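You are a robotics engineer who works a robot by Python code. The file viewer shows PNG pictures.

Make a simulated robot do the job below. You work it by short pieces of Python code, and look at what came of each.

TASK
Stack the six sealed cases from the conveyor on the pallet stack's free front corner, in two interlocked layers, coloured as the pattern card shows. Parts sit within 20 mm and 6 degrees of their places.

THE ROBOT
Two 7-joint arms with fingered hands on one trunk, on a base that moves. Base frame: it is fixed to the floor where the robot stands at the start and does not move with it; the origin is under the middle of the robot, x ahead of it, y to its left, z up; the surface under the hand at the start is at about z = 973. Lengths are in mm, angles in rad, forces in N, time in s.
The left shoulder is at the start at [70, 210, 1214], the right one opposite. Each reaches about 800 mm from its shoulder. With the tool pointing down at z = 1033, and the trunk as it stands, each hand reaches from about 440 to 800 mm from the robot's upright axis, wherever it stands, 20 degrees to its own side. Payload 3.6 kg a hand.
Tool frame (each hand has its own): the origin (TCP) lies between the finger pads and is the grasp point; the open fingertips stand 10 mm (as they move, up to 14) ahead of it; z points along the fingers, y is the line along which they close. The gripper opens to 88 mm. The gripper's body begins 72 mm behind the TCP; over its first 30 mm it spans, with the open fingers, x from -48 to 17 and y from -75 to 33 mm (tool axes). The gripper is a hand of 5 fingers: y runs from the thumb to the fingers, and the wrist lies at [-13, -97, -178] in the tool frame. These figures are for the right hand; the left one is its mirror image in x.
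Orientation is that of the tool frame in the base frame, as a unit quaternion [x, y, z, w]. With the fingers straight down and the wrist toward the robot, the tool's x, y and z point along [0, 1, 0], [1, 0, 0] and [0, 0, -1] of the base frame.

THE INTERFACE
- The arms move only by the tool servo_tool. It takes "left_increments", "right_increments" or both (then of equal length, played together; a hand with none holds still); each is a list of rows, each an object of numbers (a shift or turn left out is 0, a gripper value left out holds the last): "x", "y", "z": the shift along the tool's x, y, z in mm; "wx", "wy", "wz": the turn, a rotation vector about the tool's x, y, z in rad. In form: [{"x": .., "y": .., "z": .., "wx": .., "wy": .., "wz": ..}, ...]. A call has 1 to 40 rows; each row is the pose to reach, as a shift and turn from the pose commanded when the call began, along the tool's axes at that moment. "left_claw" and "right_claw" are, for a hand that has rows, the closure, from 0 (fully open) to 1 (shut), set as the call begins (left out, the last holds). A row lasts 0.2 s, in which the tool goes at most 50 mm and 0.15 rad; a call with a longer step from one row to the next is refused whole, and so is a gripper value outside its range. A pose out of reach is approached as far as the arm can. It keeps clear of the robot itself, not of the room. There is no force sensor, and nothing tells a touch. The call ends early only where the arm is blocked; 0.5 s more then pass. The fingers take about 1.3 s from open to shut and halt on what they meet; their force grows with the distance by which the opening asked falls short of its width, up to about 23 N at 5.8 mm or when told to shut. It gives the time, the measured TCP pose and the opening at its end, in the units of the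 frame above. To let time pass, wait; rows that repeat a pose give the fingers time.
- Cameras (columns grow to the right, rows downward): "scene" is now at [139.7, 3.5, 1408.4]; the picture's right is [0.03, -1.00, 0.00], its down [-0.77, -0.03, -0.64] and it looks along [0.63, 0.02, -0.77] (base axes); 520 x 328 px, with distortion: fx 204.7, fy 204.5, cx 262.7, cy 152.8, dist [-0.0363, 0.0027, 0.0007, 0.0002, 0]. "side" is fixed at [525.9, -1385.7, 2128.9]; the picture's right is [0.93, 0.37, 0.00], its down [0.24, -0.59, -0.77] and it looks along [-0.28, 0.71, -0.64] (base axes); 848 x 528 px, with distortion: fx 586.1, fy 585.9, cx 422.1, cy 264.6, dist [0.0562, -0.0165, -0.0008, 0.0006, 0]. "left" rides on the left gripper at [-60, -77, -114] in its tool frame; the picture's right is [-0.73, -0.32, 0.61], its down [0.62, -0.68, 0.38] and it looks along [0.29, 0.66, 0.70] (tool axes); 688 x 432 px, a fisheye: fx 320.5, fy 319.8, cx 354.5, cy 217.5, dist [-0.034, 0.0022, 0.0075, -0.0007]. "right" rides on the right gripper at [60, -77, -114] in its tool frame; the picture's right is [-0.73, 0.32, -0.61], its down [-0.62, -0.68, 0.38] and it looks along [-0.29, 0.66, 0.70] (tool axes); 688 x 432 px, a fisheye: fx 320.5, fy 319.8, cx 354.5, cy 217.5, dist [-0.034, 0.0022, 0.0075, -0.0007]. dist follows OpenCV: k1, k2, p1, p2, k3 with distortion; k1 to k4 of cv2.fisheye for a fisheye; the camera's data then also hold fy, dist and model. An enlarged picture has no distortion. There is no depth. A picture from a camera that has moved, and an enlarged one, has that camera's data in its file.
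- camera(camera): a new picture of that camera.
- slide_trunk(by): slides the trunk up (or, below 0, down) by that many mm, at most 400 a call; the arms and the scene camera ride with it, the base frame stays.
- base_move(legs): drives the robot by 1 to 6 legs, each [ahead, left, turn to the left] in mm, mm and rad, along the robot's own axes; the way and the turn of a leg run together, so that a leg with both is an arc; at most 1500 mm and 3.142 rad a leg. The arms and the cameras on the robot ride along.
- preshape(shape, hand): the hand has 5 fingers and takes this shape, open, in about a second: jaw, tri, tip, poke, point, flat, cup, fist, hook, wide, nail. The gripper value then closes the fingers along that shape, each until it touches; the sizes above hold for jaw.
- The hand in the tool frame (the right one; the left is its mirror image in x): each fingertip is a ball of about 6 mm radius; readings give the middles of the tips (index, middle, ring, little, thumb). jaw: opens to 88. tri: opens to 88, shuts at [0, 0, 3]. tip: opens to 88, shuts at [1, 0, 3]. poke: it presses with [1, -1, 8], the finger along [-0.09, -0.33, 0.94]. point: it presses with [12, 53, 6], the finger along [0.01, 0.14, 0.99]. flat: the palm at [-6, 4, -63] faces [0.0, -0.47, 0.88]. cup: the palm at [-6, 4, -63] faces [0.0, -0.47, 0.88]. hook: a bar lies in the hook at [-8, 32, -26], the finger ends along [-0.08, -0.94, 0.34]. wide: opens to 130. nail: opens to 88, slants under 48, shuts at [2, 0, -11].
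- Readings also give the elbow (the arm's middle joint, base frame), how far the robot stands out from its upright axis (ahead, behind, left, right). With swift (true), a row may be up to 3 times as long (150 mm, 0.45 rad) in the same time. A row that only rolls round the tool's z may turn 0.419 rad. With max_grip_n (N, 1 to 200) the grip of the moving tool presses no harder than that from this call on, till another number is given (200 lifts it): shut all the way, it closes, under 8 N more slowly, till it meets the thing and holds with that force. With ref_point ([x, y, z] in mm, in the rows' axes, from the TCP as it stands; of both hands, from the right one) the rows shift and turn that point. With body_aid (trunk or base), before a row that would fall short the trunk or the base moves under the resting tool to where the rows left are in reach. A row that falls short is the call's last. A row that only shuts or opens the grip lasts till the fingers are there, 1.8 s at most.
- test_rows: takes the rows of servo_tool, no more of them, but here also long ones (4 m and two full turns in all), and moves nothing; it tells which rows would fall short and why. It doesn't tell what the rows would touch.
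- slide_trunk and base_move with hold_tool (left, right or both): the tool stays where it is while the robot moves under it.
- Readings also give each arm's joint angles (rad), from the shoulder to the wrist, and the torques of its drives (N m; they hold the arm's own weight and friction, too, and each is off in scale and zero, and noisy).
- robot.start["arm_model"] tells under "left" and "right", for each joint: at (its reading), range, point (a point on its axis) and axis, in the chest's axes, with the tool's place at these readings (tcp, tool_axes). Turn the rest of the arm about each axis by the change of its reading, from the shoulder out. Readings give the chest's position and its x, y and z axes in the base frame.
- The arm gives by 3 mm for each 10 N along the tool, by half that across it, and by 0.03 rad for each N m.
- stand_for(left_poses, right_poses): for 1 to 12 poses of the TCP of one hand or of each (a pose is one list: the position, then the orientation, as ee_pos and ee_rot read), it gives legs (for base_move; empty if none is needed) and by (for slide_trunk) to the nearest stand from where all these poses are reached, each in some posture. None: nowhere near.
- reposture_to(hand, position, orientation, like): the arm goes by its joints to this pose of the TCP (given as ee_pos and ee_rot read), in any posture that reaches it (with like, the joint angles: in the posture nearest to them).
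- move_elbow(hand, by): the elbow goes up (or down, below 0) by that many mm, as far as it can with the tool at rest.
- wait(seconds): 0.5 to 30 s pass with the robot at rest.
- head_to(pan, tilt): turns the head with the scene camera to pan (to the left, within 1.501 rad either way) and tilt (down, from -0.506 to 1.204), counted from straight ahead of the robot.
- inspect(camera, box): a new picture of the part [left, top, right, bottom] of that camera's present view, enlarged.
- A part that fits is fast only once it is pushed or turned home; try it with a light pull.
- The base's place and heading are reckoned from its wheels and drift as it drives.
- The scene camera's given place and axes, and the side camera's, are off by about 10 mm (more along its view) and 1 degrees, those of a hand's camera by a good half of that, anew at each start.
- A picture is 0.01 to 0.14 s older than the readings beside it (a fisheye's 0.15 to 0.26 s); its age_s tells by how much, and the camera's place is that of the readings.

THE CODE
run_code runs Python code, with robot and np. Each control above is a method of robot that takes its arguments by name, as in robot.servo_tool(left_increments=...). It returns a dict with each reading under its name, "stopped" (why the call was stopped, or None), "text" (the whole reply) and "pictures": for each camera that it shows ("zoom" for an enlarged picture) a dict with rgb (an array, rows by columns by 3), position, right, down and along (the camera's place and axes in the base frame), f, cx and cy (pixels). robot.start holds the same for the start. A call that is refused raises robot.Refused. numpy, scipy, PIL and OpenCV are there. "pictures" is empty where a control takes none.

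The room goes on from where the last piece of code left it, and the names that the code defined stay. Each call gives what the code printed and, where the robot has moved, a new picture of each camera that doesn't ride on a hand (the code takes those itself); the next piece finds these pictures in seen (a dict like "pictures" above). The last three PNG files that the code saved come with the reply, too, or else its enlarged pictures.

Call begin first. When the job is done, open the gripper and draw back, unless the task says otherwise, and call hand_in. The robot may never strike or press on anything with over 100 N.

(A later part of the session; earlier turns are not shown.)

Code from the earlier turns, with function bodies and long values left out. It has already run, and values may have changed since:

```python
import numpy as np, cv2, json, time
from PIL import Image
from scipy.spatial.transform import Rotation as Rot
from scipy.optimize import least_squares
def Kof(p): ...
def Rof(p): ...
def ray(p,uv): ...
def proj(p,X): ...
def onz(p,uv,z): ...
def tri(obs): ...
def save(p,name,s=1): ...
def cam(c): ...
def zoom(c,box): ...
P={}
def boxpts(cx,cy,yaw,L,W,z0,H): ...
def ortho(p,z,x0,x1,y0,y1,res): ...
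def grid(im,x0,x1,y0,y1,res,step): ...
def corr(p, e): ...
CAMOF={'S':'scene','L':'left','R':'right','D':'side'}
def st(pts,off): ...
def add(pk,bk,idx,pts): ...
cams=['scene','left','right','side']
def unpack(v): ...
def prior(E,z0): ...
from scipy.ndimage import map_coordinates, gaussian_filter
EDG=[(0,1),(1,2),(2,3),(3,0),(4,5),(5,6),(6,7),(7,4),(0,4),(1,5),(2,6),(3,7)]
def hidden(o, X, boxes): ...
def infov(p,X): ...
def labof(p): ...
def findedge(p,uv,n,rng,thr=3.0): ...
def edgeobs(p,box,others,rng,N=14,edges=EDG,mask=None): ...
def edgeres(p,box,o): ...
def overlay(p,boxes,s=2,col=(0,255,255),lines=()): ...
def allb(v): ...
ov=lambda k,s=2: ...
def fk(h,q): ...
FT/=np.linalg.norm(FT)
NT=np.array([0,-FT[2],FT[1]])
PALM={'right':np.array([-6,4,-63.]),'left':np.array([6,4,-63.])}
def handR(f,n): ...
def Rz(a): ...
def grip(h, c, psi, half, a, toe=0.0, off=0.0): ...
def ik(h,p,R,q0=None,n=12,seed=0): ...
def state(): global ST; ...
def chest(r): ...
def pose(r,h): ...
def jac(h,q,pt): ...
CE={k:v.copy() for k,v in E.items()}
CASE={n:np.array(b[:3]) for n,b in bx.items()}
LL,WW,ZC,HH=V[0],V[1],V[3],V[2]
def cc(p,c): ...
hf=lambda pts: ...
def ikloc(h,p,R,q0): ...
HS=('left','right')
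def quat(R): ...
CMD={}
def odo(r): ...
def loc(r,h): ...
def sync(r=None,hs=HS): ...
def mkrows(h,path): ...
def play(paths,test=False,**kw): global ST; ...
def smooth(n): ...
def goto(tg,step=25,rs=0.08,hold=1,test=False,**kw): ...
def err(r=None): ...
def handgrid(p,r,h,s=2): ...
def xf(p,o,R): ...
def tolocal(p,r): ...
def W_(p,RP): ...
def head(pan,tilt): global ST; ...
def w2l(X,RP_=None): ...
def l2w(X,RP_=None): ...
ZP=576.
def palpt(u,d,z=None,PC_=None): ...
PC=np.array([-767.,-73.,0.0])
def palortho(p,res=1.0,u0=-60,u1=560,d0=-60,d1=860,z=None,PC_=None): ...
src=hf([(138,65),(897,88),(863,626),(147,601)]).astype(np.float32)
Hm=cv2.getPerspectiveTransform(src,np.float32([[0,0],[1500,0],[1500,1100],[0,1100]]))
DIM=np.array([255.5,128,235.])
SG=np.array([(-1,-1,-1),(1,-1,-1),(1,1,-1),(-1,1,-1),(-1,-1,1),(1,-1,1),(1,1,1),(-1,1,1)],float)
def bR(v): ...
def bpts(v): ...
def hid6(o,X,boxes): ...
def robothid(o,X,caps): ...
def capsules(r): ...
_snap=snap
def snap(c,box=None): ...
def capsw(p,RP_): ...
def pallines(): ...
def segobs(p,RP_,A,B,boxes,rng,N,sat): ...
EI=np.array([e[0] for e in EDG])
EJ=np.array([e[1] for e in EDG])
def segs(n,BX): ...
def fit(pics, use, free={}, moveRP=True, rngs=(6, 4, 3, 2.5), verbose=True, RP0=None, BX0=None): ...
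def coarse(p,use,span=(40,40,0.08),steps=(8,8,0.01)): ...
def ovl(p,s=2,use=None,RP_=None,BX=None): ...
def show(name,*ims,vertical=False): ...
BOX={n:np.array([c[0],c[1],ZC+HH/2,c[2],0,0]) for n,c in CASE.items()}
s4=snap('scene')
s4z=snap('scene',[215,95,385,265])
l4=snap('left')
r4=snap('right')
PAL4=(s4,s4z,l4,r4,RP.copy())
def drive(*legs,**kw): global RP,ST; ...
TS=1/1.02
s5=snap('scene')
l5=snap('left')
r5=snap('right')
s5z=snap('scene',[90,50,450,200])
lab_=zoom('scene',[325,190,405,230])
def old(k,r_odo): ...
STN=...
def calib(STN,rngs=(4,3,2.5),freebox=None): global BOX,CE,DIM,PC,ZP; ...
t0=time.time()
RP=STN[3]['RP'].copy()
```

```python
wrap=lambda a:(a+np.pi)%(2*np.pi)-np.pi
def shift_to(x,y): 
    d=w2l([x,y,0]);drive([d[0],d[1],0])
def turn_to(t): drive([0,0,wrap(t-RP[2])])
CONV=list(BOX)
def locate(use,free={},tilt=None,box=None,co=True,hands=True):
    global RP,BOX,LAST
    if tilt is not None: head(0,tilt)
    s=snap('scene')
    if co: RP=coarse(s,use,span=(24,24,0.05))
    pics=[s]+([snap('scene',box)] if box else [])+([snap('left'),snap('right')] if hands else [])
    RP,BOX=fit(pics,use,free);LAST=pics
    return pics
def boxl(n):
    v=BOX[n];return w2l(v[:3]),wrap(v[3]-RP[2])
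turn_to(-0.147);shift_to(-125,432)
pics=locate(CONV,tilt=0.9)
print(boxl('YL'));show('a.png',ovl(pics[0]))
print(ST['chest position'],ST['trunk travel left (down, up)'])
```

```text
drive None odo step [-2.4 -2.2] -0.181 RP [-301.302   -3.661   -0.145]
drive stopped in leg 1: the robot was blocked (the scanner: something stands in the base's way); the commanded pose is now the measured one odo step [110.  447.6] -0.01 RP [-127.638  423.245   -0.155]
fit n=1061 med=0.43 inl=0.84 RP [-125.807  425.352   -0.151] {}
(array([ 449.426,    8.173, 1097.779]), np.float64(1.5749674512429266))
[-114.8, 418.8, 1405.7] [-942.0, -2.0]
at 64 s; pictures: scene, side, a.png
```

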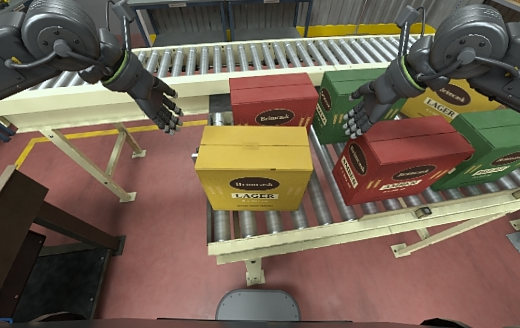

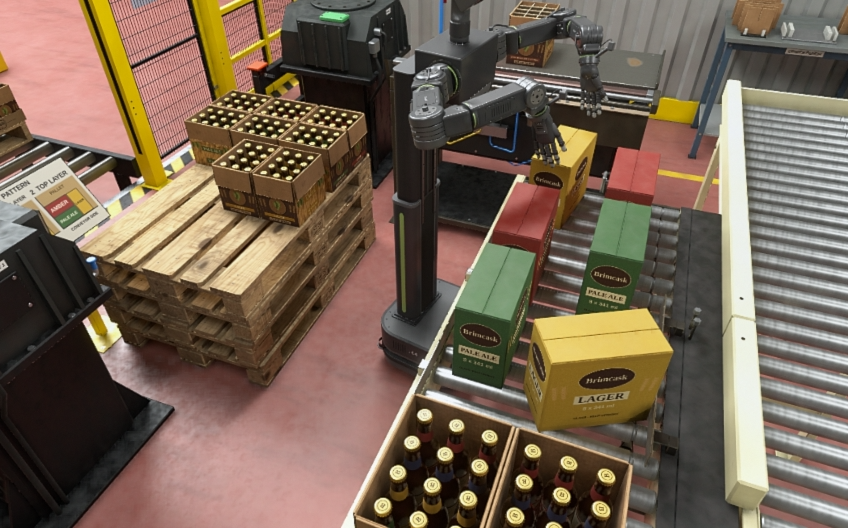

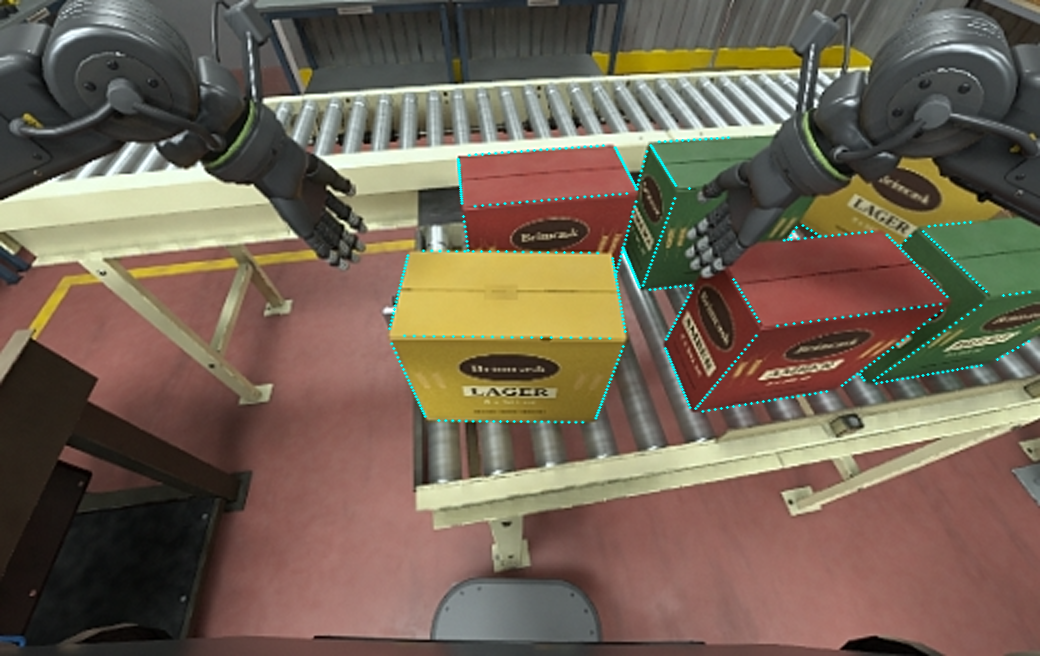

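```python
print('leg',onz(pics[0],[(255,284),(255,276)],0),'base front',onz(pics[0],[(258,289)],200))
sync()
A_=1.3;OFF=-15
def both(c,psi,half,a=None,toe=0,hl=None,hr=None):
    a=A_ if a is None else a
    return {'left':grip('left',c,psi,half if hl is None else hl,a,toe,OFF),'right':grip('right',c,psi,half if hr is None else hr,a,toe,OFF)}
c,yaw=boxl('YL');psi=yaw-np.pi/2
G=dict(c=np.array([c[0],c[1],1170.]),psi=psi,half=160,toe=0)
goto(both([c[0],c[1],1335],psi,160));err()
goto(both(G['c'],psi,160),step=18);err()
s=snap('scene',[130,40,390,230]);l=snap('left');r_=snap('right')
show('a.png',ovl(s));show('b.png',l['rgb'],r_['rgb'])
```

```text
leg [[269.472  20.185   0.   ]
 [315.886  21.564   0.   ]] base front [[229.431  -1.333 200.   ]]
left palm [ 432.9  167.8 1334.7] dpalm [-0.9 -0.3 -0.3] dtcp [-0.9 -0.2 -0.5] drot [ 0.003  0.    -0.001] q [ 1.7   1.11 -1.48  2.22 -1.44  1.2  -0.5 ] tau [ 8.8 -0.9  5.8 -1.  -0.1 -0.2  0.1]
right palm [ 436.4 -152.8 1335.6] dpalm [ 1.3 -0.9  0.6] dtcp [ 1.4 -0.8  0.9] drot [ 0.004 -0.002 -0.001] q [ 1.73  1.03 -1.52  2.2  -1.47  1.16 -0.44] tau [ 9.9  0.1  6.  -2.  -0.1 -0.6 -0.1]
left palm [ 434.   167.7 1170.8] dpalm [ 0.3 -0.4  0.8] dtcp [ 0.2 -0.3  0.6] drot [ 0.003  0.    -0.001] q [ 1.38  1.1  -1.69  2.18 -1.86  0.88 -0.49] tau [ 9.1  1.3  5.7  1.3 -0.2 -0.2  0.1]
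right palm [ 436.6 -151.  1170.6] dpalm [1.5 0.9 0.6] dtcp [1.9 0.9 0.9] drot [ 0.003 -0.006 -0.004] q [ 1.41  1.01 -1.73  2.18 -1.91  0.87 -0.39] tau [10.2  1.4  5.8  0.2 -0.  -0.4 -0. ]
at 70 s; pictures: scene, side, a.png, b.png
```

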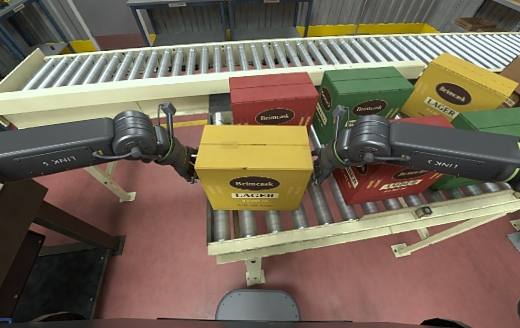

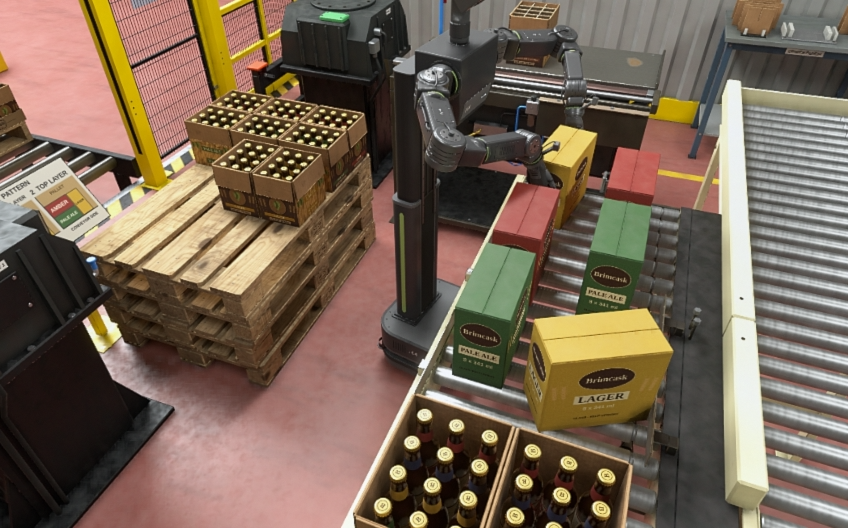

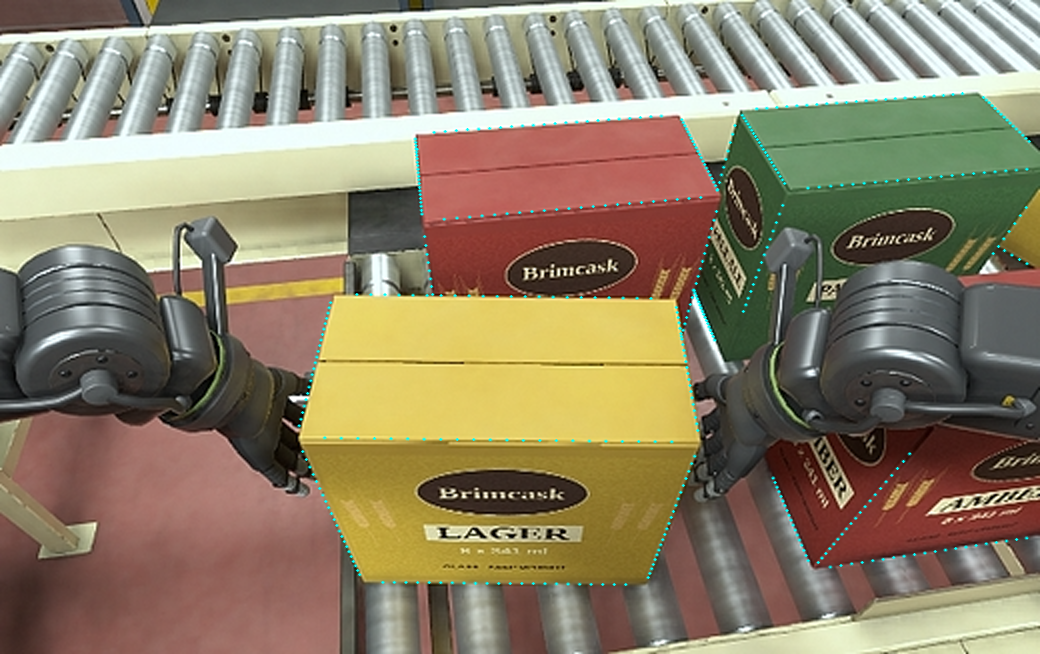

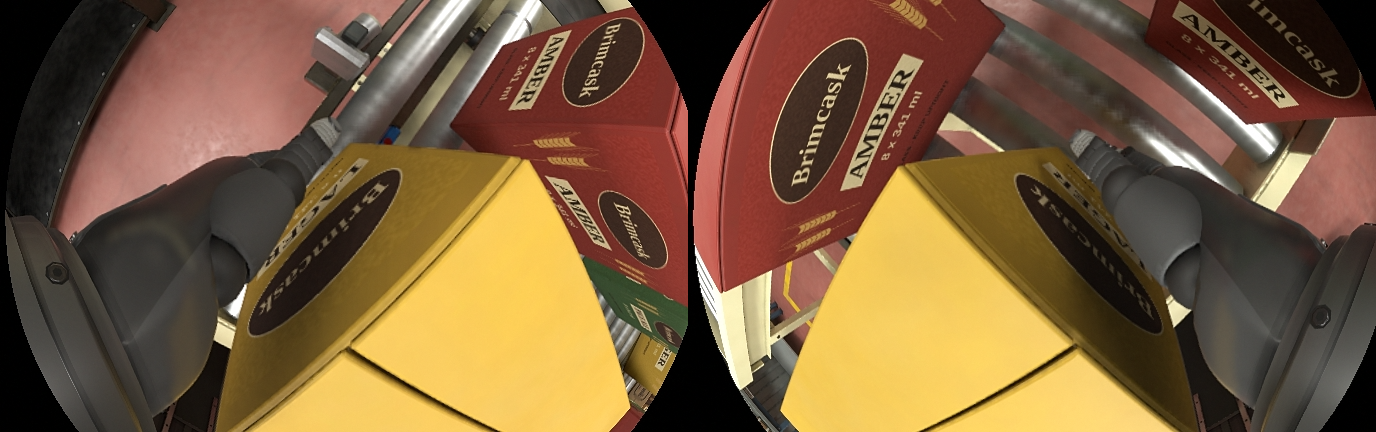

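```python
T0={h:np.array(ST[h+'_joint torques']) for h in HS}
def wrench(h,r=None,t0=None):
    r=r or ST;q=r[h+'_joint angles'];p,R,_,_=fk(h,q);J=jac(h,q,p+R@PALM[h])
    dt=np.array(r[h+'_joint torques'])-(T0[h] if t0 is None else t0);w=np.array([.5,.5,.7,.7,2,2,2])
    A=np.vstack([J.T*w[:,None],np.diag([0,0,0,.3,.3,.3])]);return np.linalg.lstsq(A,np.r_[dt*w,np.zeros(6)],rcond=None)[0]
def rep(tips=False):
    for h in HS:
        p,R=loc(ST,h);pc,Rc=CMD[h];Rg=Rz(G['psi'])
        print(' ',h[0],'palm',(Rg.T@(p+R@PALM[h]-G['c'])).round(1),'give',(Rg.T@((p+R@PALM[h])-(pc+Rc@PALM[h]))).round(1),'rot',(Rg.T@Rot.from_matrix(R@Rc.T).as_rotvec()).round(3),'F',(Rg.T@wrench(h)[:3]).round(0),'M',(Rg.T@wrench(h)[3:]).round(1),'tau',np.round(ST[h+'_joint torques'],1))
        if tips: print('     tips n',((np.array(ST[h+'_fingertips'])-PALM[h])@NT).round(1))
for half in (142,138,134,130,126,122):
    G['half']=half;goto(both(G['c'],G['psi'],half),step=6,hold=2);print(half);rep(True)
    if ST['stopped']:break
l=snap('left');r_=snap('right');show('b.png',l['rgb'],r_['rgb'])
```

```text
142
  l palm [-14.2 142.    0.2] give [0.8 0.  0.2] rot [ 0.005  0.    -0.   ] F [ 2. -3. -1.] M [0.3 0.1 0. ] tau [ 9.2  0.2  5.8  1.3 -0.2 -0.3  0.1]
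     tips n [ 4.3  1.7  1.1  1.6 -0.5]
  r palm [ -13.6 -140.9   -0. ] give [ 1.4  1.1 -0. ] rot [ 0.004 -0.004 -0.002] F [-1. -2.  1.] M [ 0.4 -0.1  0.1] tau [10.6  2.2  5.8  0.2 -0.  -0.6 -0. ]
     tips n [0.7 1.2 0.9 1.9 1.4]
138
  l palm [-14.6 137.6   1.1] give [ 0.4 -0.4  1.1] rot [ 0.003  0.    -0.001] F [ 0. -0.  0.] M [ 0. -0.  0.] tau [ 9.2  1.1  5.8  1.3 -0.2 -0.2  0.1]
     tips n [ 4.3  1.7  1.1  1.6 -0.5]
  r palm [ -13.8 -138.5   -0.8] give [ 1.2 -0.5 -0.8] rot [ 0.004 -0.004 -0.002] F [-1. -2.  1.] M [ 0.3 -0.2 -0. ] tau [10.4  2.1  6.   0.2 -0.1 -0.6 -0. ]
     tips n [0.7 1.2 0.9 1.9 1.4]
134
  l palm [-14.2 134.3   2.2] give [0.8 0.3 2.2] rot [0.005 0.001 0.001] F [ 1. -4.  1.] M [-0.1  0.1 -0.2] tau [ 9.3 -0.5  6.6  2.1 -0.  -0.9 -0.1]
     tips n [2.1 1.7 1.1 1.6 1. ]
  r palm [ -15.2 -136.9   -0.5] give [-0.2 -2.9 -0.5] rot [ 0.005 -0.004 -0.01 ] F [0. 2. 0.] M [0.6 0.1 0.4] tau [10.6  0.   6.2  1.2  0.2 -1.4 -0.2]
     tips n [0.7 0.6 0.9 1.9 0.1]
130
  l palm [-14.2 135.    1.6] give [0.8 5.  1.6] rot [-0.001  0.001  0.008] F [ -1. -13.  -1.] M [ 0.1 -0.1 -0.2] tau [ 8.8 -4.3  6.6  4.6  0.3 -1.9 -0.2]
     tips n [ 0.8  0.1  0.5  1.  -0.6]
  r palm [ -13.6 -134.5   -0. ] give [ 1.4 -4.5 -0. ] rot [ 0.008 -0.003 -0.011] F [-0. 13.  0.] M [0.6 0.4 0.6] tau [10.5 -4.2  6.7  3.5  0.8 -2.7 -0.3]
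     tips n [ 0.7  1.2 -0.2 -0.4 -0.4]
126
  l palm [-13.  133.8   2.5] give [2.  7.8 2.5] rot [-0.003  0.003  0.011] F [  0. -25.   0.] M [ 0.5  0.1 -0.4] tau [ 9.4 -8.8  7.4  7.   0.7 -3.  -0.5]
     tips n [ 0.8  0.1 -0.1  0.7 -0.6]
  r palm [ -13.6 -134.3    0.1] give [ 1.4 -8.3  0.1] rot [ 0.003 -0.004 -0.016] F [-2. 23. -1.] M [0.8 0.1 0.7] tau [ 9.8 -8.4  7.5  6.4  1.2 -4.3 -0.5]
     tips n [1.1 0.8 1.2 1.5 0. ]
122
  l palm [-13.6 133.3   2.2] give [ 1.4 11.3  2.2] rot [-0.004  0.002  0.018] F [  1. -33.   3.] M [ 0.1  0.2 -0.7] tau [ 10.6 -12.2   9.6   9.    0.9  -4.7  -0.7]
     tips n [ 0.8  0.1  0.3 -0.3 -0.6]
  r palm [ -13.9 -135.1    0.2] give [  1.1 -13.1   0.2] rot [ 0.004  0.001 -0.016] F [-0. 33.  1.] M [1.  0.2 1. ] tau [ 10.9 -12.4   9.4   8.2   1.4  -6.   -0.7]
     tips n [ 1.1  0.3  0.5 -0.7 -0.8]
at 76 s; pictures: scene, side, b.png
```

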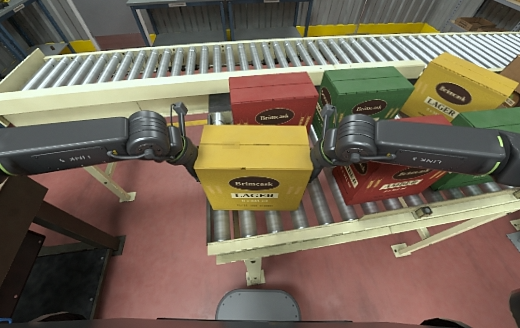

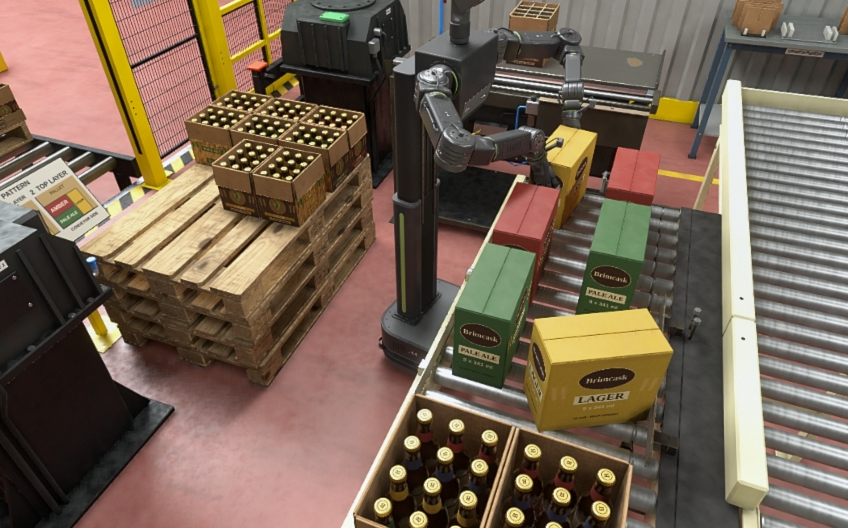

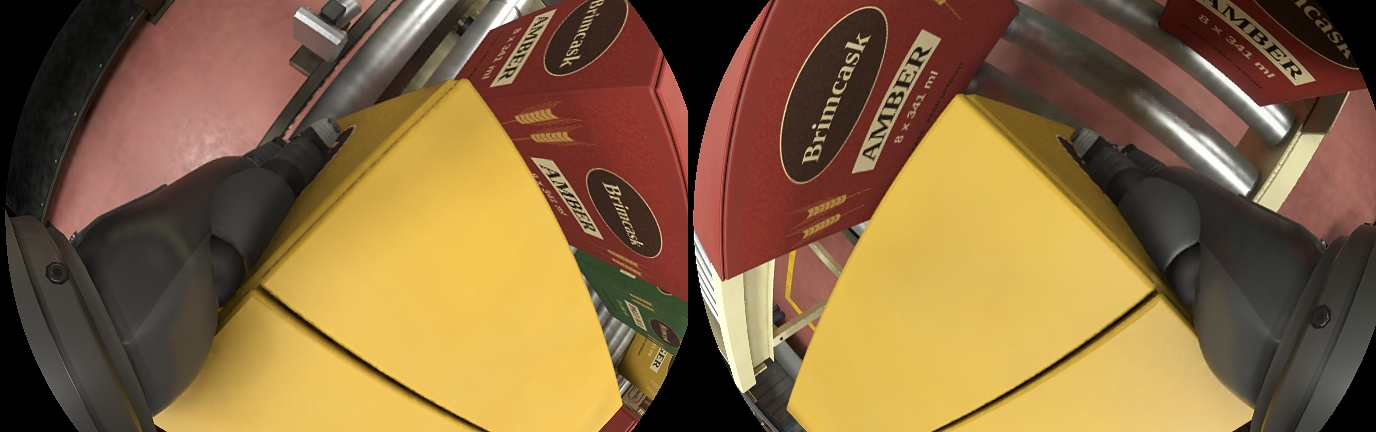

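```python
goto(both(G['c'],G['psi'],142),step=6)
OFF=-22;G['toe']=0.04
goto(both(G['c'],G['psi'],142,toe=G['toe']),step=6,hold=2);T0={h:np.array(ST[h+'_joint torques']) for h in HS}
for half in (130,122,118,115):
    G['half']=half;goto(both(G['c'],G['psi'],half,toe=G['toe']),step=5,hold=2);print(half);rep(True)
    if ST['stopped']:break
pics=locate(CONV,{'YL':range(6)},co=False,box=[130,40,390,230],hands=False);print(boxl('YL'))
```

```text
130
  l palm [-22.1 135.    1.1] give [-0.1  5.   1.1] rot [0.015 0.008 0.009] F [  1. -16.   0.] M [-0.  -0.  -0.1] tau [ 9.9 -5.5  7.2  4.6  0.5 -2.5 -0.1]
     tips n [-0.6 -0.9 -0.5  1.8  0.3]
  r palm [ -21.4 -134.6    1. ] give [ 0.6 -4.6  1. ] rot [-0.007  0.    -0.011] F [-2. 16.  4.] M [ 0.8 -0.3  0.2] tau [11.4 -4.6  8.5  4.2  0.5 -3.8 -0.2]
     tips n [ 0.2 -0.8 -1.1 -0.7 -0.4]
122
  l palm [-21.6 132.5   0.2] give [ 0.4 10.5  0.2] rot [0.019 0.005 0.022] F [  2. -34.   2.] M [-0.1  0.2 -0.6] tau [ 10.4 -12.9   9.1   8.7   1.2  -5.   -0.6]
     tips n [-0.6 -0.9  0.1  0.1  0.1]
  r palm [ -21.7 -134.6    1.1] give [  0.3 -12.6   1.1] rot [-0.019  0.003 -0.021] F [-1. 34.  3.] M [1.4 0.3 1. ] tau [ 10.9 -12.4   9.7   8.5   1.7  -6.8  -0.7]
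     tips n [ 0.8  0.7  0.2 -0.7 -0.5]
118
  l palm [-21.6 132.6   0.4] give [ 0.4 14.6  0.4] rot [0.029 0.008 0.022] F [ -2. -46.   2.] M [-0.4  0.2 -0.7] tau [  9.6 -18.    9.6  12.7   2.1  -6.8  -0.7]
     tips n [ 0.2 -0.   0.8  0.4 -0.1]
  r palm [ -22.2 -134.1    1. ] give [ -0.2 -16.1   1. ] rot [-0.026  0.004 -0.024] F [ 1. 43.  2.] M [2.2 0.1 1.1] tau [ 11.2 -16.   11.6  10.1   1.7  -9.   -0.7]
     tips n [ 0.7  0.7  1.2 -0.7 -0.5]
STOPPED stopped in row 3 (right hand): the arm was blocked; the commanded pose is now the measured one
115
  l palm [-21.9 136.2  -0.4] give [ 0.1 21.2 -0.4] rot [0.04  0.006 0.03 ] F [  1. -11.   3.] M [-0.1  0.4 -0.2] tau [10.3 -3.8  7.4  3.8  0.6 -2.  -0. ]
     tips n [ 5.6  4.5  4.7 -1.3  4.3]
  r palm [ -22.3 -137.3    0.6] give [ -0.3 -22.3   0.6] rot [-0.045  0.003 -0.036] F [-0. 10.  5.] M [1.  0.1 0.3] tau [12.  -2.4  8.2  2.8  0.6 -3.3 -0.1]
     tips n [5.7 5.8 4.6 4.8 3.8]
fit n=616 med=0.25 inl=0.95 RP [-125.942  426.531   -0.153] {'YL': [319.514, 365.632, 1096.917, 1.425, -0.006, -0.005]}
(array([ 449.534,    7.655, 1096.917]), np.float64(1.577562705275481))
at 84 s; pictures: scene, side, 112_zoom.png
```

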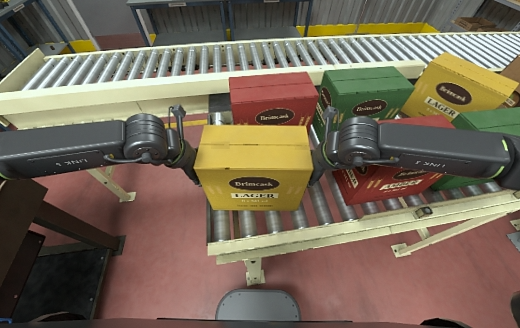

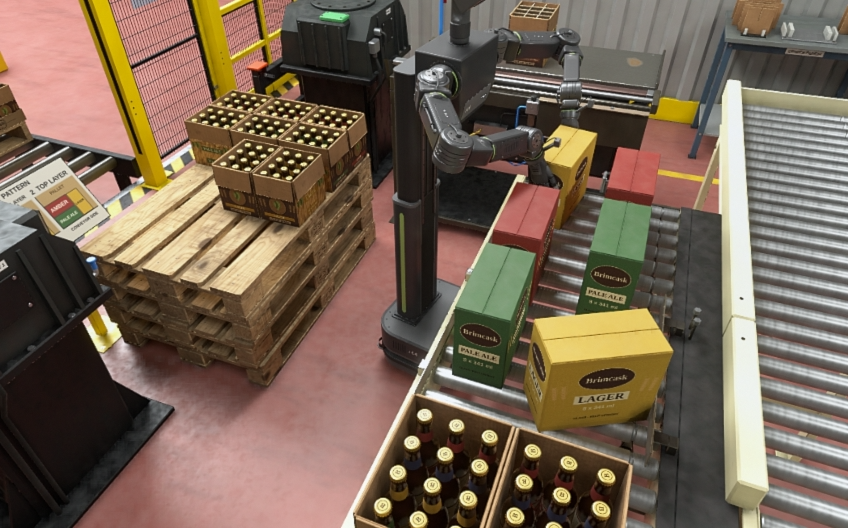

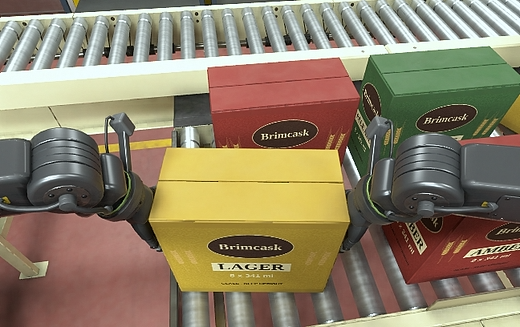

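```python
sync()
goto(both(G['c'],G['psi'],142,toe=G['toe']),step=6,hold=2);T0={h:np.array(ST[h+'_joint torques']) for h in HS}
G['half']=120
def hold_to(c=None,psi=None,**kw):
    if c is not None:G['c']=np.array(c,float)
    if psi is not None:G['psi']=psi
    return goto(both(G['c'],G['psi'],G['half'],toe=G['toe']),**kw)
hold_to(step=5,hold=2);rep()
for i in range(4):
    hold_to(G['c']+[0,0,4],step=4,hold=2);print(G['c'][2]);rep()
    if ST['stopped']:break
pics=locate(CONV,{'YL':range(6)},co=False,box=[130,40,390,230],hands=False);print(boxl('YL'))
```

```text
l palm [-20.9 133.    2.4] give [ 1.1 13.   2.4] rot [0.004 0.007 0.02 ] F [ -6. -43.   2.] M [-0.3 -0.5 -0.7] tau [  9.2 -18.1   9.2  14.2   2.   -6.6  -0.9]
  r palm [ -20.  -135.     0.7] give [  2.  -15.    0.7] rot [-0.01   0.005 -0.025] F [-0. 40.  1.] M [ 1.6 -0.3  0.9] tau [ 11.7 -16.6  11.4  10.6   1.6  -9.1  -1. ]
1174.0
  l palm [-21.1 133.7  -0.9] give [ 0.9 13.7 -0.9] rot [0.01  0.012 0.021] F [ -3. -42.  14.] M [-1.2  0.1 -1. ] tau [ 13.  -18.3  13.9  14.7   2.3  -8.4  -0.8]
  r palm [ -20.7 -134.    -1.6] give [  1.3 -14.   -1.6] rot [-0.007  0.011 -0.03 ] F [-0. 43.  9.] M [ 1.6 -0.5  0.9] tau [ 14.3 -17.8  14.6  11.8   1.4 -10.2  -1.1]
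STOPPED stopped in row 2 (right hand): the arm was blocked; the commanded pose is now the measured one
1178.0
  l palm [-20.8 137.5  -3.5] give [ 1.2 17.5 -3.5] rot [0.03  0.011 0.03 ] F [ -1. -11.   5.] M [-0.4  0.3 -0.1] tau [10.4 -5.1  8.2  5.6  1.  -2.8  0. ]
  r palm [ -18.8 -138.8   -5.5] give [  3.2 -18.8  -5.5] rot [-0.026  0.016 -0.035] F [-0. 11.  4.] M [0.4 0.3 0.1] tau [12.2 -4.5  9.   3.8  0.9 -4.  -0.1]
fit n=640 med=0.25 inl=0.95 RP [-125.628  426.688   -0.153] {'YL': [319.916, 365.706, 1096.952, 1.433, -0.004, -0.003]}
(array([ 449.634,    7.61 , 1096.952]), np.float64(1.5859867246125328))
at 90 s; pictures: scene, side, 120_zoom.png
```

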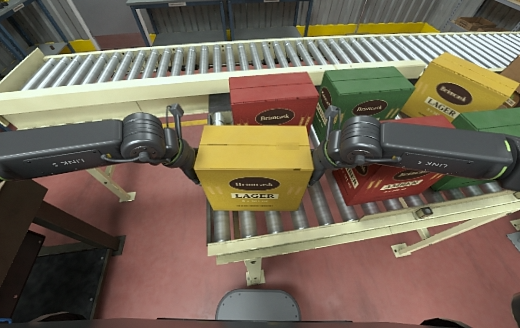

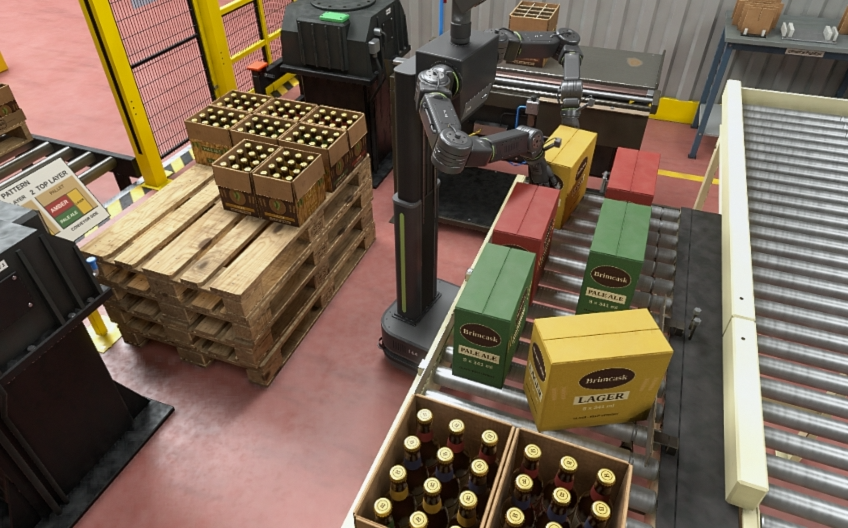

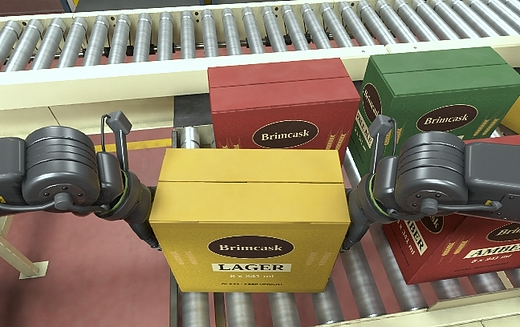

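```python
sync()
G['toe']=0.0;G['c'][2]=1165;G['psi']=0.01
goto(both(G['c'],G['psi'],142,toe=G['toe']),step=6,hold=2);T0={h:np.array(ST[h+'_joint torques']) for h in HS}
G['half']=123
hold_to(step=5,hold=2);rep()
for i in range(5):
    hold_to(G['c']+[0,0,4],step=4,hold=2);print(G['c'][2]);rep()
    if ST['stopped']:break
pics=locate(CONV,{'YL':range(6)},co=False,box=[130,40,390,230],hands=False);print(boxl('YL'))
```

```text
l palm [-23.  132.8  -0.3] give [-1.   9.8 -0.3] rot [-0.02   0.003  0.011] F [ -6. -38.   6.] M [ 0.3 -0.1 -0.7] tau [  9.4 -16.4   8.8  12.8   1.9  -5.7  -0.9]
  r palm [ -24.8 -132.2    1.2] give [-2.8 -9.2  1.2] rot [ 0.023 -0.    -0.028] F [ 3. 37.  3.] M [ 0.5 -0.3  0.6] tau [ 12.3 -14.8  10.9   8.8   0.7  -7.7  -0.9]
1169.0
  l palm [-22.5 132.4  -1.8] give [-0.5  9.4 -1.8] rot [-0.018  0.006  0.015] F [ -5. -40.  15.] M [-0.1 -0.1 -0.6] tau [ 12.7 -17.2  12.1  13.9   1.9  -6.9  -0.8]
  r palm [ -24.4 -134.5   -2.8] give [ -2.4 -11.5  -2.8] rot [ 0.018  0.006 -0.026] F [ 3. 39. 11.] M [ 1.4 -0.6  0.6] tau [ 15.1 -15.6  14.8  10.3   0.6  -9.4  -0.8]
1173.0
  l palm [-21.2 133.6  -2.1] give [ 0.8 10.6 -2.1] rot [-0.013  0.011  0.015] F [ -8. -41.  17.] M [-0.3 -0.8 -0.3] tau [ 13.5 -17.1  13.1  14.6   1.6  -7.5  -0.7]
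  r palm [ -23.2 -133.2   -5.2] give [ -1.2 -10.2  -5.2] rot [ 0.018  0.01  -0.02 ] F [ 1. 38. 18.] M [ 1.7 -0.2  1. ] tau [ 16.5 -15.7  16.2  11.6   1.1  -9.8  -0.9]
1177.0
  l palm [-21.8 136.   -7.3] give [ 0.2 13.  -7.3] rot [-0.018  0.014  0.015] F [ -4. -41.  24.] M [-0.5 -0.8 -0.4] tau [ 16.8 -17.   16.2  14.2   1.1  -8.3  -0.8]
  r palm [ -23.9 -132.3   -6.3] give [-1.9 -9.3 -6.3] rot [ 0.016  0.012 -0.021] F [ 2. 35. 23.] M [ 2.  -0.4  0.8] tau [ 19.1 -14.6  18.   11.    0.7 -10.1  -0.8]
1181.0
  l palm [-21.4 134.2  -7. ] give [ 0.6 11.2 -7. ] rot [-0.014  0.013  0.018] F [ -4. -42.  26.] M [-0.4 -0.6 -0.4] tau [ 17.1 -17.3  17.   14.3   1.2  -8.4  -0.8]
  r palm [ -23.  -131.7   -5.2] give [-1.  -8.7 -5.2] rot [ 0.01   0.015 -0.019] F [ 4. 37. 23.] M [ 2.  -0.3  0.8] tau [ 18.6 -14.8  18.6  10.4   0.6 -10.3  -0.8]
STOPPED stopped in row 3 (right hand): the arm was blocked; the commanded pose is now the measured one
1185.0
  l palm [-25.  139.5  -9.5] give [-3.  16.5 -9.5] rot [-0.004  0.017  0.02 ] F [ -2. -11.   6.] M [-0.4  0.3 -0.1] tau [10.1 -5.   7.7  5.3  1.1 -2.8  0.1]
  r palm [ -28.1 -136.4   -6.5] give [ -6.1 -13.4  -6.5] rot [-0.001  0.014 -0.024] F [ 1. 10.  5.] M [0.5 0.6 0.2] tau [11.6 -3.8  7.9  3.7  1.2 -3.6  0. ]
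fit n=625 med=0.25 inl=0.97 RP [-125.421  426.622   -0.153] {'YL': [318.873, 367.643, 1096.594, 1.436, 0.001, -0.005]}
(array([ 448.095,    9.291, 1096.594]), np.float64(1.58833203508315))
at 99 s; pictures: scene, side, 131_zoom.png
```

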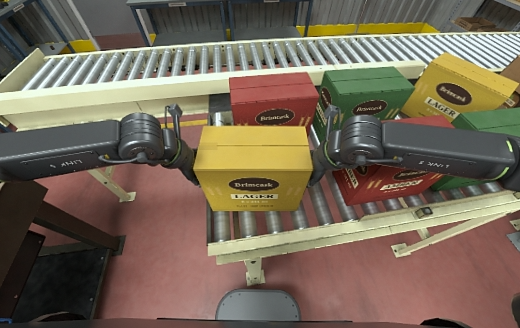

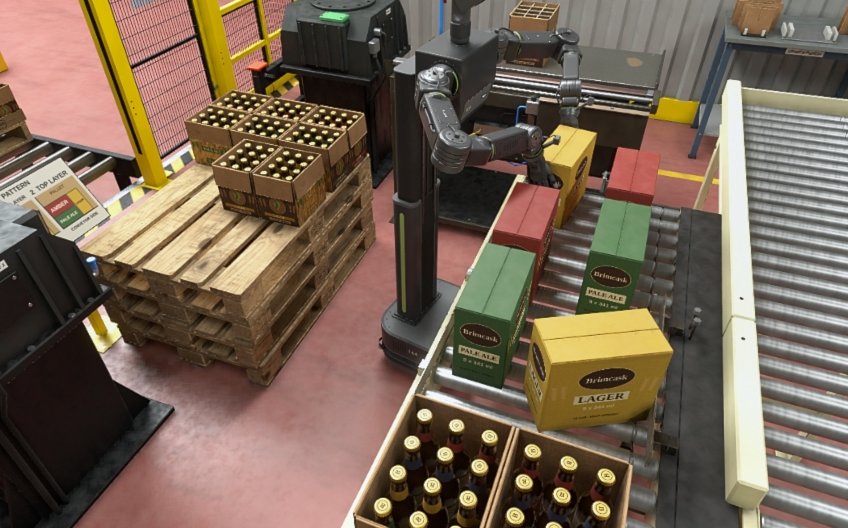

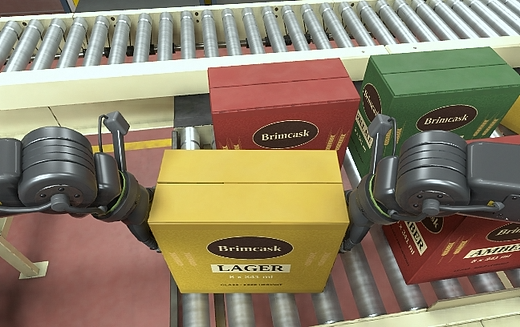

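```python
sync()
c,yaw=boxl('YL');G['c']=np.array([c[0],c[1],1160.]);G['psi']=yaw-np.pi/2
goto(both(G['c'],G['psi'],142,toe=G['toe']),step=6,hold=2);T0={h:np.array(ST[h+'_joint torques']) for h in HS}
G['half']=131.5
hold_to(step=5,hold=2);rep()
for i in range(5):
    hold_to(G['c']+[0,0,3],step=4,hold=2);print(G['c'][2]);rep()
    if ST['stopped']:break
pics=locate(CONV,{'YL':range(6)},co=False,box=[130,40,390,230],hands=False);print(boxl('YL'))
```

```text
l palm [-23.5 134.4   2.4] give [-1.5  2.9  2.4] rot [-0.014 -0.001  0.014] F [  0. -19.   1.] M [-0.1 -0.3 -0.1] tau [ 9.9 -6.4  8.2  5.7  0.2 -3.1 -0.3]
  r palm [ -23.5 -134.9    1.4] give [-1.5 -3.4  1.4] rot [ 0.016  0.001 -0.009] F [-3. 18.  0.] M [ 0.3 -0.2  0.2] tau [10.5 -5.3  7.3  5.   0.8 -3.4 -0.4]
1163.0
  l palm [-23.4 133.2   0.3] give [-1.4  1.7  0.3] rot [-0.014  0.001  0.013] F [  2. -21.   7.] M [ 0.2  0.2 -0.3] tau [12.4 -7.4  9.7  6.2  0.4 -3.5 -0.4]
  r palm [ -24.3 -134.1    1.5] give [-2.3 -2.6  1.5] rot [ 0.015  0.004 -0.015] F [ 1. 19.  6.] M [ 0.8 -0.4  0.2] tau [13.1 -5.2 10.6  4.4  0.1 -4.4 -0.4]
1166.0
  l palm [-23.1 133.8   1.3] give [-1.1  2.3  1.3] rot [-0.016  0.004  0.011] F [ -0. -21.  11.] M [ 0.1 -0.3  0. ] tau [13.2 -7.2 11.1  7.   0.1 -3.8 -0.3]
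  r palm [ -23.9 -135.    -0.3] give [-1.9 -3.5 -0.3] rot [ 0.017  0.003 -0.013] F [ 0. 20.  6.] M [ 0.7 -0.2  0.3] tau [13.1 -5.7 10.   4.9  0.5 -4.4 -0.4]
1169.0
  l palm [-23.8 133.2   1.1] give [-1.8  1.7  1.1] rot [-0.013  0.004  0.014] F [ -1. -18.  11.] M [-0.5 -0.4 -0.2] tau [12.7 -6.4 11.1  7.   0.3 -4.  -0.4]
  r palm [ -23.8 -135.1    0.5] give [-1.8 -3.6  0.5] rot [ 0.012  0.005 -0.01 ] F [ 1. 21.  8.] M [ 0.8 -0.2  0. ] tau [14.  -5.9 11.   4.8  0.4 -4.8 -0.2]
1172.0
  l palm [-23.9 134.   -0.1] give [-1.9  2.5 -0.1] rot [-0.013  0.003  0.013] F [ -2. -19.  10.] M [-0.3 -0.4 -0. ] tau [12.4 -6.5 10.8  7.   0.3 -3.9 -0.3]
  r palm [ -22.1 -134.     1.3] give [-0.1 -2.5  1.3] rot [ 0.015  0.006 -0.011] F [-1. 19.  4.] M [ 1.1 -0.4  0.3] tau [12.2 -5.5  9.7  5.   0.6 -4.6 -0.4]
1175.0
  l palm [-22.6 135.1   0.8] give [-0.6  3.6  0.8] rot [-0.009  0.003  0.013] F [  0. -23.   8.] M [ 0.1  0.2 -0.3] tau [11.9 -8.   9.9  7.   0.7 -3.7 -0.4]
  r palm [ -22.3 -133.8    0.1] give [-0.3 -2.3  0.1] rot [ 0.012  0.005 -0.01 ] F [-2. 17.  6.] M [ 1.3 -0.6  0.2] tau [12.7 -4.8 10.1  5.1  0.5 -4.7 -0.3]
fit n=610 med=0.25 inl=0.97 RP [-126.02   426.641   -0.153] {'YL': [318.983, 367.444, 1096.817, 1.44, 0.001, -0.005]}
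(array([ 448.829,    9.202, 1096.817]), np.float64(1.5927089890207498))
at 110 s; pictures: scene, side, 142_zoom.png
```

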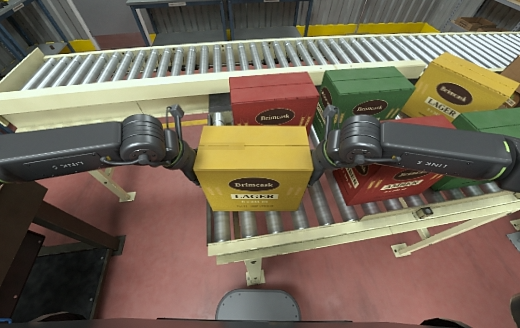

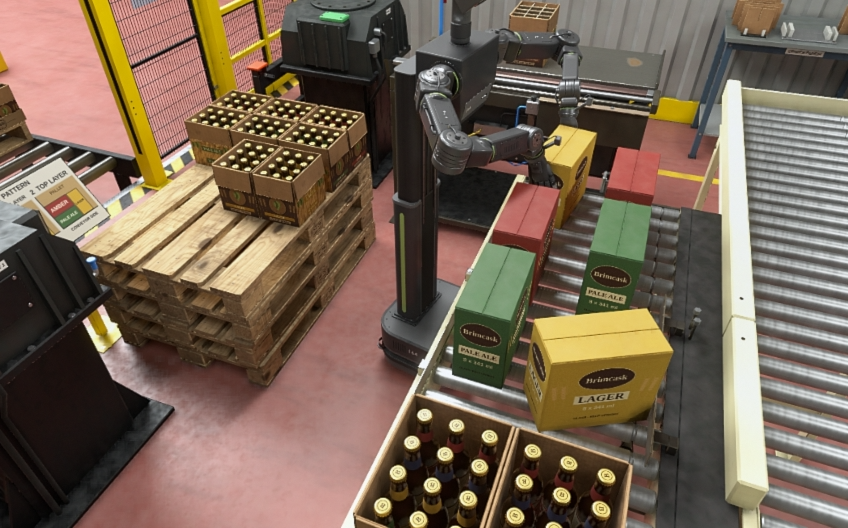

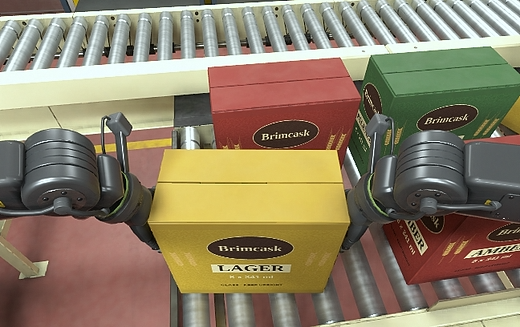

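```python
def tq(n=3):
    acc={h:[] for h in HS}
    for i in range(n):
        state()
        for h in HS: acc[h].append(ST[h+'_joint torques'])
    for h in HS: ST[h+'_joint torques']=np.mean(acc[h],0).tolist()
def zero():
    global T0
    tq();T0={h:np.array(ST[h+'_joint torques']) for h in HS}
G['c'][2]=1160
goto(both([G['c'][0],G['c'][1],1175],G['psi'],150),step=6,hold=2);sync();err()
for toe in (-0.05,0.0,0.07):
    G['toe']=toe;G['c'][2]=1158
    goto(both(G['c'],G['psi'],152,toe=toe),step=6);goto(both(G['c'],G['psi'],144,toe=toe),step=6,hold=2);zero()
    G['half']=127+(2 if toe>0 else 0);print('toe',toe)
    hold_to(step=5,hold=2);tq(2);rep(True)
    hold_to(G['c']+[0,0,16],step=4,hold=0);print(' up');rep();tq(4);rep()
    hold_to(G['c']+[0,0,-24],step=4,hold=0);print(' down');rep();tq(2);rep()
    goto(both(G['c'],G['psi'],150,toe=toe),step=6)
    if ST['stopped']:break
```

```text
left palm [ 421.4  154.3 1177.4] dpalm [0. 0. 0.] dtcp [0. 0. 0.] drot [0. 0. 0.] q [ 1.33  1.09 -1.63  2.24 -1.92  0.91 -0.4 ] tau [ 9.   0.9  5.6  1.  -0.1 -0.3  0. ]
right palm [ 426.3 -138.1 1177. ] dpalm [0. 0. 0.] dtcp [0. 0. 0.] drot [0. 0. 0.] q [ 1.37  1.   -1.66  2.21 -1.92  0.9  -0.38] tau [10.3  1.8  5.8  0.1 -0.  -0.6 -0.1]
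toe -0.05
  l palm [-22.3 134.4   0.5] give [-0.3  7.4  0.5] rot [-0.038 -0.011 -0.008] F [ -1. -22.   3.] M [0.9 0.3 0.1] tau [ 9.9 -7.6  7.8  6.1  0.6 -2.4 -0.1]
     tips n [0.3 0.7 1.3 1.5 0.5]
  r palm [ -21.1 -134.5    0.9] give [ 0.9 -7.5  0.9] rot [ 0.034 -0.002  0.005] F [ 1. 21. -2.] M [-0.4  0.1 -0. ] tau [10.4 -6.2  7.1  3.9  0.5 -2.9 -0.2]
     tips n [ 1.5  0.9  1.3 -0.3 -0.2]
 up
  l palm [-21.2 133.6  -4.6] give [ 0.8  6.6 -4.6] rot [-0.028  0.005  0.013] F [ -0. -19.  12.] M [ 0.7 -0.2 -0.2] tau [13.6 -6.8 10.8  6.3 -0.2 -3.  -0.6]
  r palm [ -20.1 -133.5   -2. ] give [ 1.9 -6.5 -2. ] rot [ 0.029  0.006 -0.008] F [-4. 17.  8.] M [ 0.4 -0.7  0.3] tau [13.2 -5.3 10.1  5.7  0.1 -3.9 -0.6]
  l palm [-20.2 134.7  -2.3] give [ 1.8  7.7 -2.3] rot [-0.025  0.004  0.007] F [ -1. -20.   8.] M [ 0.7  0.1 -0.3] tau [12.  -7.3  9.4  6.5  0.3 -2.8 -0.5]
  r palm [ -21.3 -134.6   -2.3] give [ 0.7 -7.6 -2.3] rot [ 0.026  0.007 -0.01 ] F [-0. 19.  7.] M [ 0.  -0.2  0.4] tau [13.5 -5.6 10.1  4.8  0.  -3.6 -0.6]
 down
  l palm [-22.7 134.3   4.3] give [-0.7  7.3  4.3] rot [-0.026  0.004 -0.009] F [ -1. -21. -11.] M [ 0.8 -0.5  0.2] tau [ 5.4 -7.2  3.6  4.8  0.3 -1.7 -0.2]
  r palm [ -20.3 -135.4    4.7] give [ 1.7 -8.4  4.7] rot [0.026 0.002 0.008] F [  1.  20. -13.] M [-0.4 -0.2 -0.1] tau [ 6.6 -5.6  3.6  2.8  0.5 -2.1 -0.2]
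  l palm [-22.5 134.1   4.5] give [-0.5  7.1  4.5] rot [-0.026  0.001 -0.007] F [ -0. -22. -11.] M [ 1.1 -0.1  0.2] tau [ 5.6 -7.5  3.5  4.7  0.5 -1.6 -0.1]
  r palm [ -20.4 -135.3    4.7] give [ 1.6 -8.3  4.7] rot [0.026 0.003 0.006] F [  0.  20. -12.] M [-0.5 -0.3 -0.2] tau [ 6.8 -5.6  3.9  3.   0.4 -2.1 -0.2]
toe 0.0
  l palm [-22.1 133.5  -0.8] give [-0.1  6.5 -0.8] rot [-0.004  0.002  0.015] F [ -0. -18.   1.] M [ 0.1 -0.  -0.3] tau [ 9.4 -6.5  7.5  5.7  0.5 -2.7 -0.4]
     tips n [ 0.3 -0.9  0.7  0.1 -0.1]
  r palm [ -21.3 -134.8    0.3] give [ 0.7 -7.8  0.3] rot [-0.004  0.003 -0.014] F [ 1. 18.  2.] M [ 0.7 -0.   0.5] tau [11.2 -5.5  8.6  4.5  0.6 -3.8 -0.5]
     tips n [2.6 0.6 1.1 1.8 0.2]
 up
  l palm [-21.3 134.3  -4.9] give [ 0.7  7.3 -4.9] rot [-0.015  0.01   0.013] F [ -2. -20.  13.] M [ 0.  -0.4 -0.1] tau [13.4 -7.2 11.3  7.3  0.2 -3.8 -0.4]
  r palm [ -20.1 -134.2   -4.3] give [ 1.9 -7.2 -4.3] rot [ 0.01   0.013 -0.012] F [-0. 20. 11.] M [0.6 0.  0.6] tau [14.9 -6.8 11.3  6.1  0.6 -4.7 -0.7]
  l palm [-20.5 135.3  -2.5] give [ 1.5  8.3 -2.5] rot [-0.007  0.007  0.013] F [ -1. -22.   7.] M [ 0.1 -0.1 -0.3] tau [11.2 -7.9  9.   7.2  0.6 -3.4 -0.5]
  r palm [ -20.3 -133.6   -1.6] give [ 1.7 -6.6 -1.6] rot [-0.001  0.011 -0.014] F [-1. 20.  6.] M [ 0.6 -0.2  0.5] tau [12.8 -6.6  9.7  5.6  0.6 -4.3 -0.6]
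 down
  l palm [-23.1 134.3   3.2] give [-1.1  7.3  3.2] rot [0.008 0.001 0.007] F [  0. -19.  -4.] M [ 0.1  0.  -0.2] tau [ 7.5 -6.5  5.8  5.1  0.6 -2.4 -0.3]
  r palm [ -20.1 -133.5    4. ] give [ 1.9 -6.5  4. ] rot [-0.005 -0.004 -0.012] F [-2. 17. -8.] M [0.4 0.2 0.6] tau [ 6.5 -5.4  4.2  4.3  1.3 -2.7 -0.4]
  l palm [-24.2 135.2   3.3] give [-2.2  8.2  3.3] rot [ 0.001 -0.002  0.013] F [  1. -21.  -5.] M [ 0.5  0.3 -0.3] tau [ 7.3 -7.3  5.3  5.3  0.8 -2.2 -0.3]
  r palm [ -22.1 -133.8    2.1] give [-0.1 -6.8  2.1] rot [-0.    -0.002 -0.017] F [ 1. 19. -5.] M [ 0.3 -0.2  0.3] tau [ 8.9 -5.6  6.2  3.7  0.5 -3.2 -0.4]
toe 0.07
  l palm [-21.4 136.8  -0.3] give [ 0.6  7.8 -0.3] rot [0.027 0.    0.016] F [ -2. -20.   4.] M [-0.8  0.  -0.3] tau [10.  -7.4  8.3  7.6  1.1 -3.9 -0.1]
     tips n [ 0.1 -0.3 -0.1  1.9  0.9]
  r palm [ -20.8 -135.9    1.4] give [ 1.2 -6.9  1.4] rot [-0.029  0.008 -0.022] F [ 1. 17.  3.] M [ 1.4 -0.1  0.5] tau [12.  -5.2  8.7  4.7  0.7 -4.5 -0.3]
     tips n [-0.5 -0.6  0.1  0.2  0.3]
 up
  l palm [-22.2 136.1  -2.4] give [-0.2  7.1 -2.4] rot [0.022 0.006 0.013] F [ -0. -23.  12.] M [-0.6  0.1 -0.1] tau [13.2 -8.3 11.6  8.1  0.9 -4.8 -0.1]
  r palm [ -20.3 -135.5   -3.8] give [ 1.7 -6.5 -3.8] rot [-0.024  0.013 -0.016] F [-1. 18. 11.] M [ 1.9 -0.3  0.6] tau [14.  -5.6 11.8  6.2  0.8 -5.6 -0.4]
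  l palm [-22.8 135.9  -1.6] give [-0.8  6.9 -1.6] rot [0.029 0.004 0.014] F [ -0. -23.  10.] M [-1.  -0.1 -0.2] tau [12.5 -8.1 11.1  8.   0.9 -4.9 -0.1]
  r palm [ -20.6 -136.5   -1.9] give [ 1.4 -7.5 -1.9] rot [-0.033  0.011 -0.013] F [ 1. 21.  8.] M [ 1.6 -0.1  0.4] tau [13.9 -6.7 11.   5.9  0.9 -5.7 -0.2]
 down
  l palm [-20.2 137.    5.6] give [1.8 8.  5.6] rot [ 0.055 -0.009  0.012] F [ -2. -20. -10.] M [-1.1  0.1 -0.2] tau [ 4.8 -7.2  3.7  6.2  1.6 -3.2  0.1]
  r palm [ -20.5 -135.5    6.1] give [ 1.5 -6.5  6.1] rot [-0.052 -0.002 -0.018] F [-2. 18. -8.] M [ 1.8 -0.   0.4] tau [ 6.5 -5.4  5.1  4.8  1.5 -4.1 -0. ]
  l palm [-21.5 137.    4.5] give [0.5 8.  4.5] rot [ 0.041 -0.008  0.014] F [ -1. -18.  -7.] M [-1.   0.4 -0.4] tau [ 5.8 -6.6  4.6  6.1  1.5 -3.   0. ]
  r palm [ -19.7 -135.5    5.9] give [ 2.3 -6.5  5.9] rot [-0.051 -0.003 -0.014] F [-2. 18. -7.] M [1.7 0.3 0.5] tau [ 7.3 -5.7  5.1  5.   1.7 -4.1 -0. ]
at 155 s; pictures: scene, side
```

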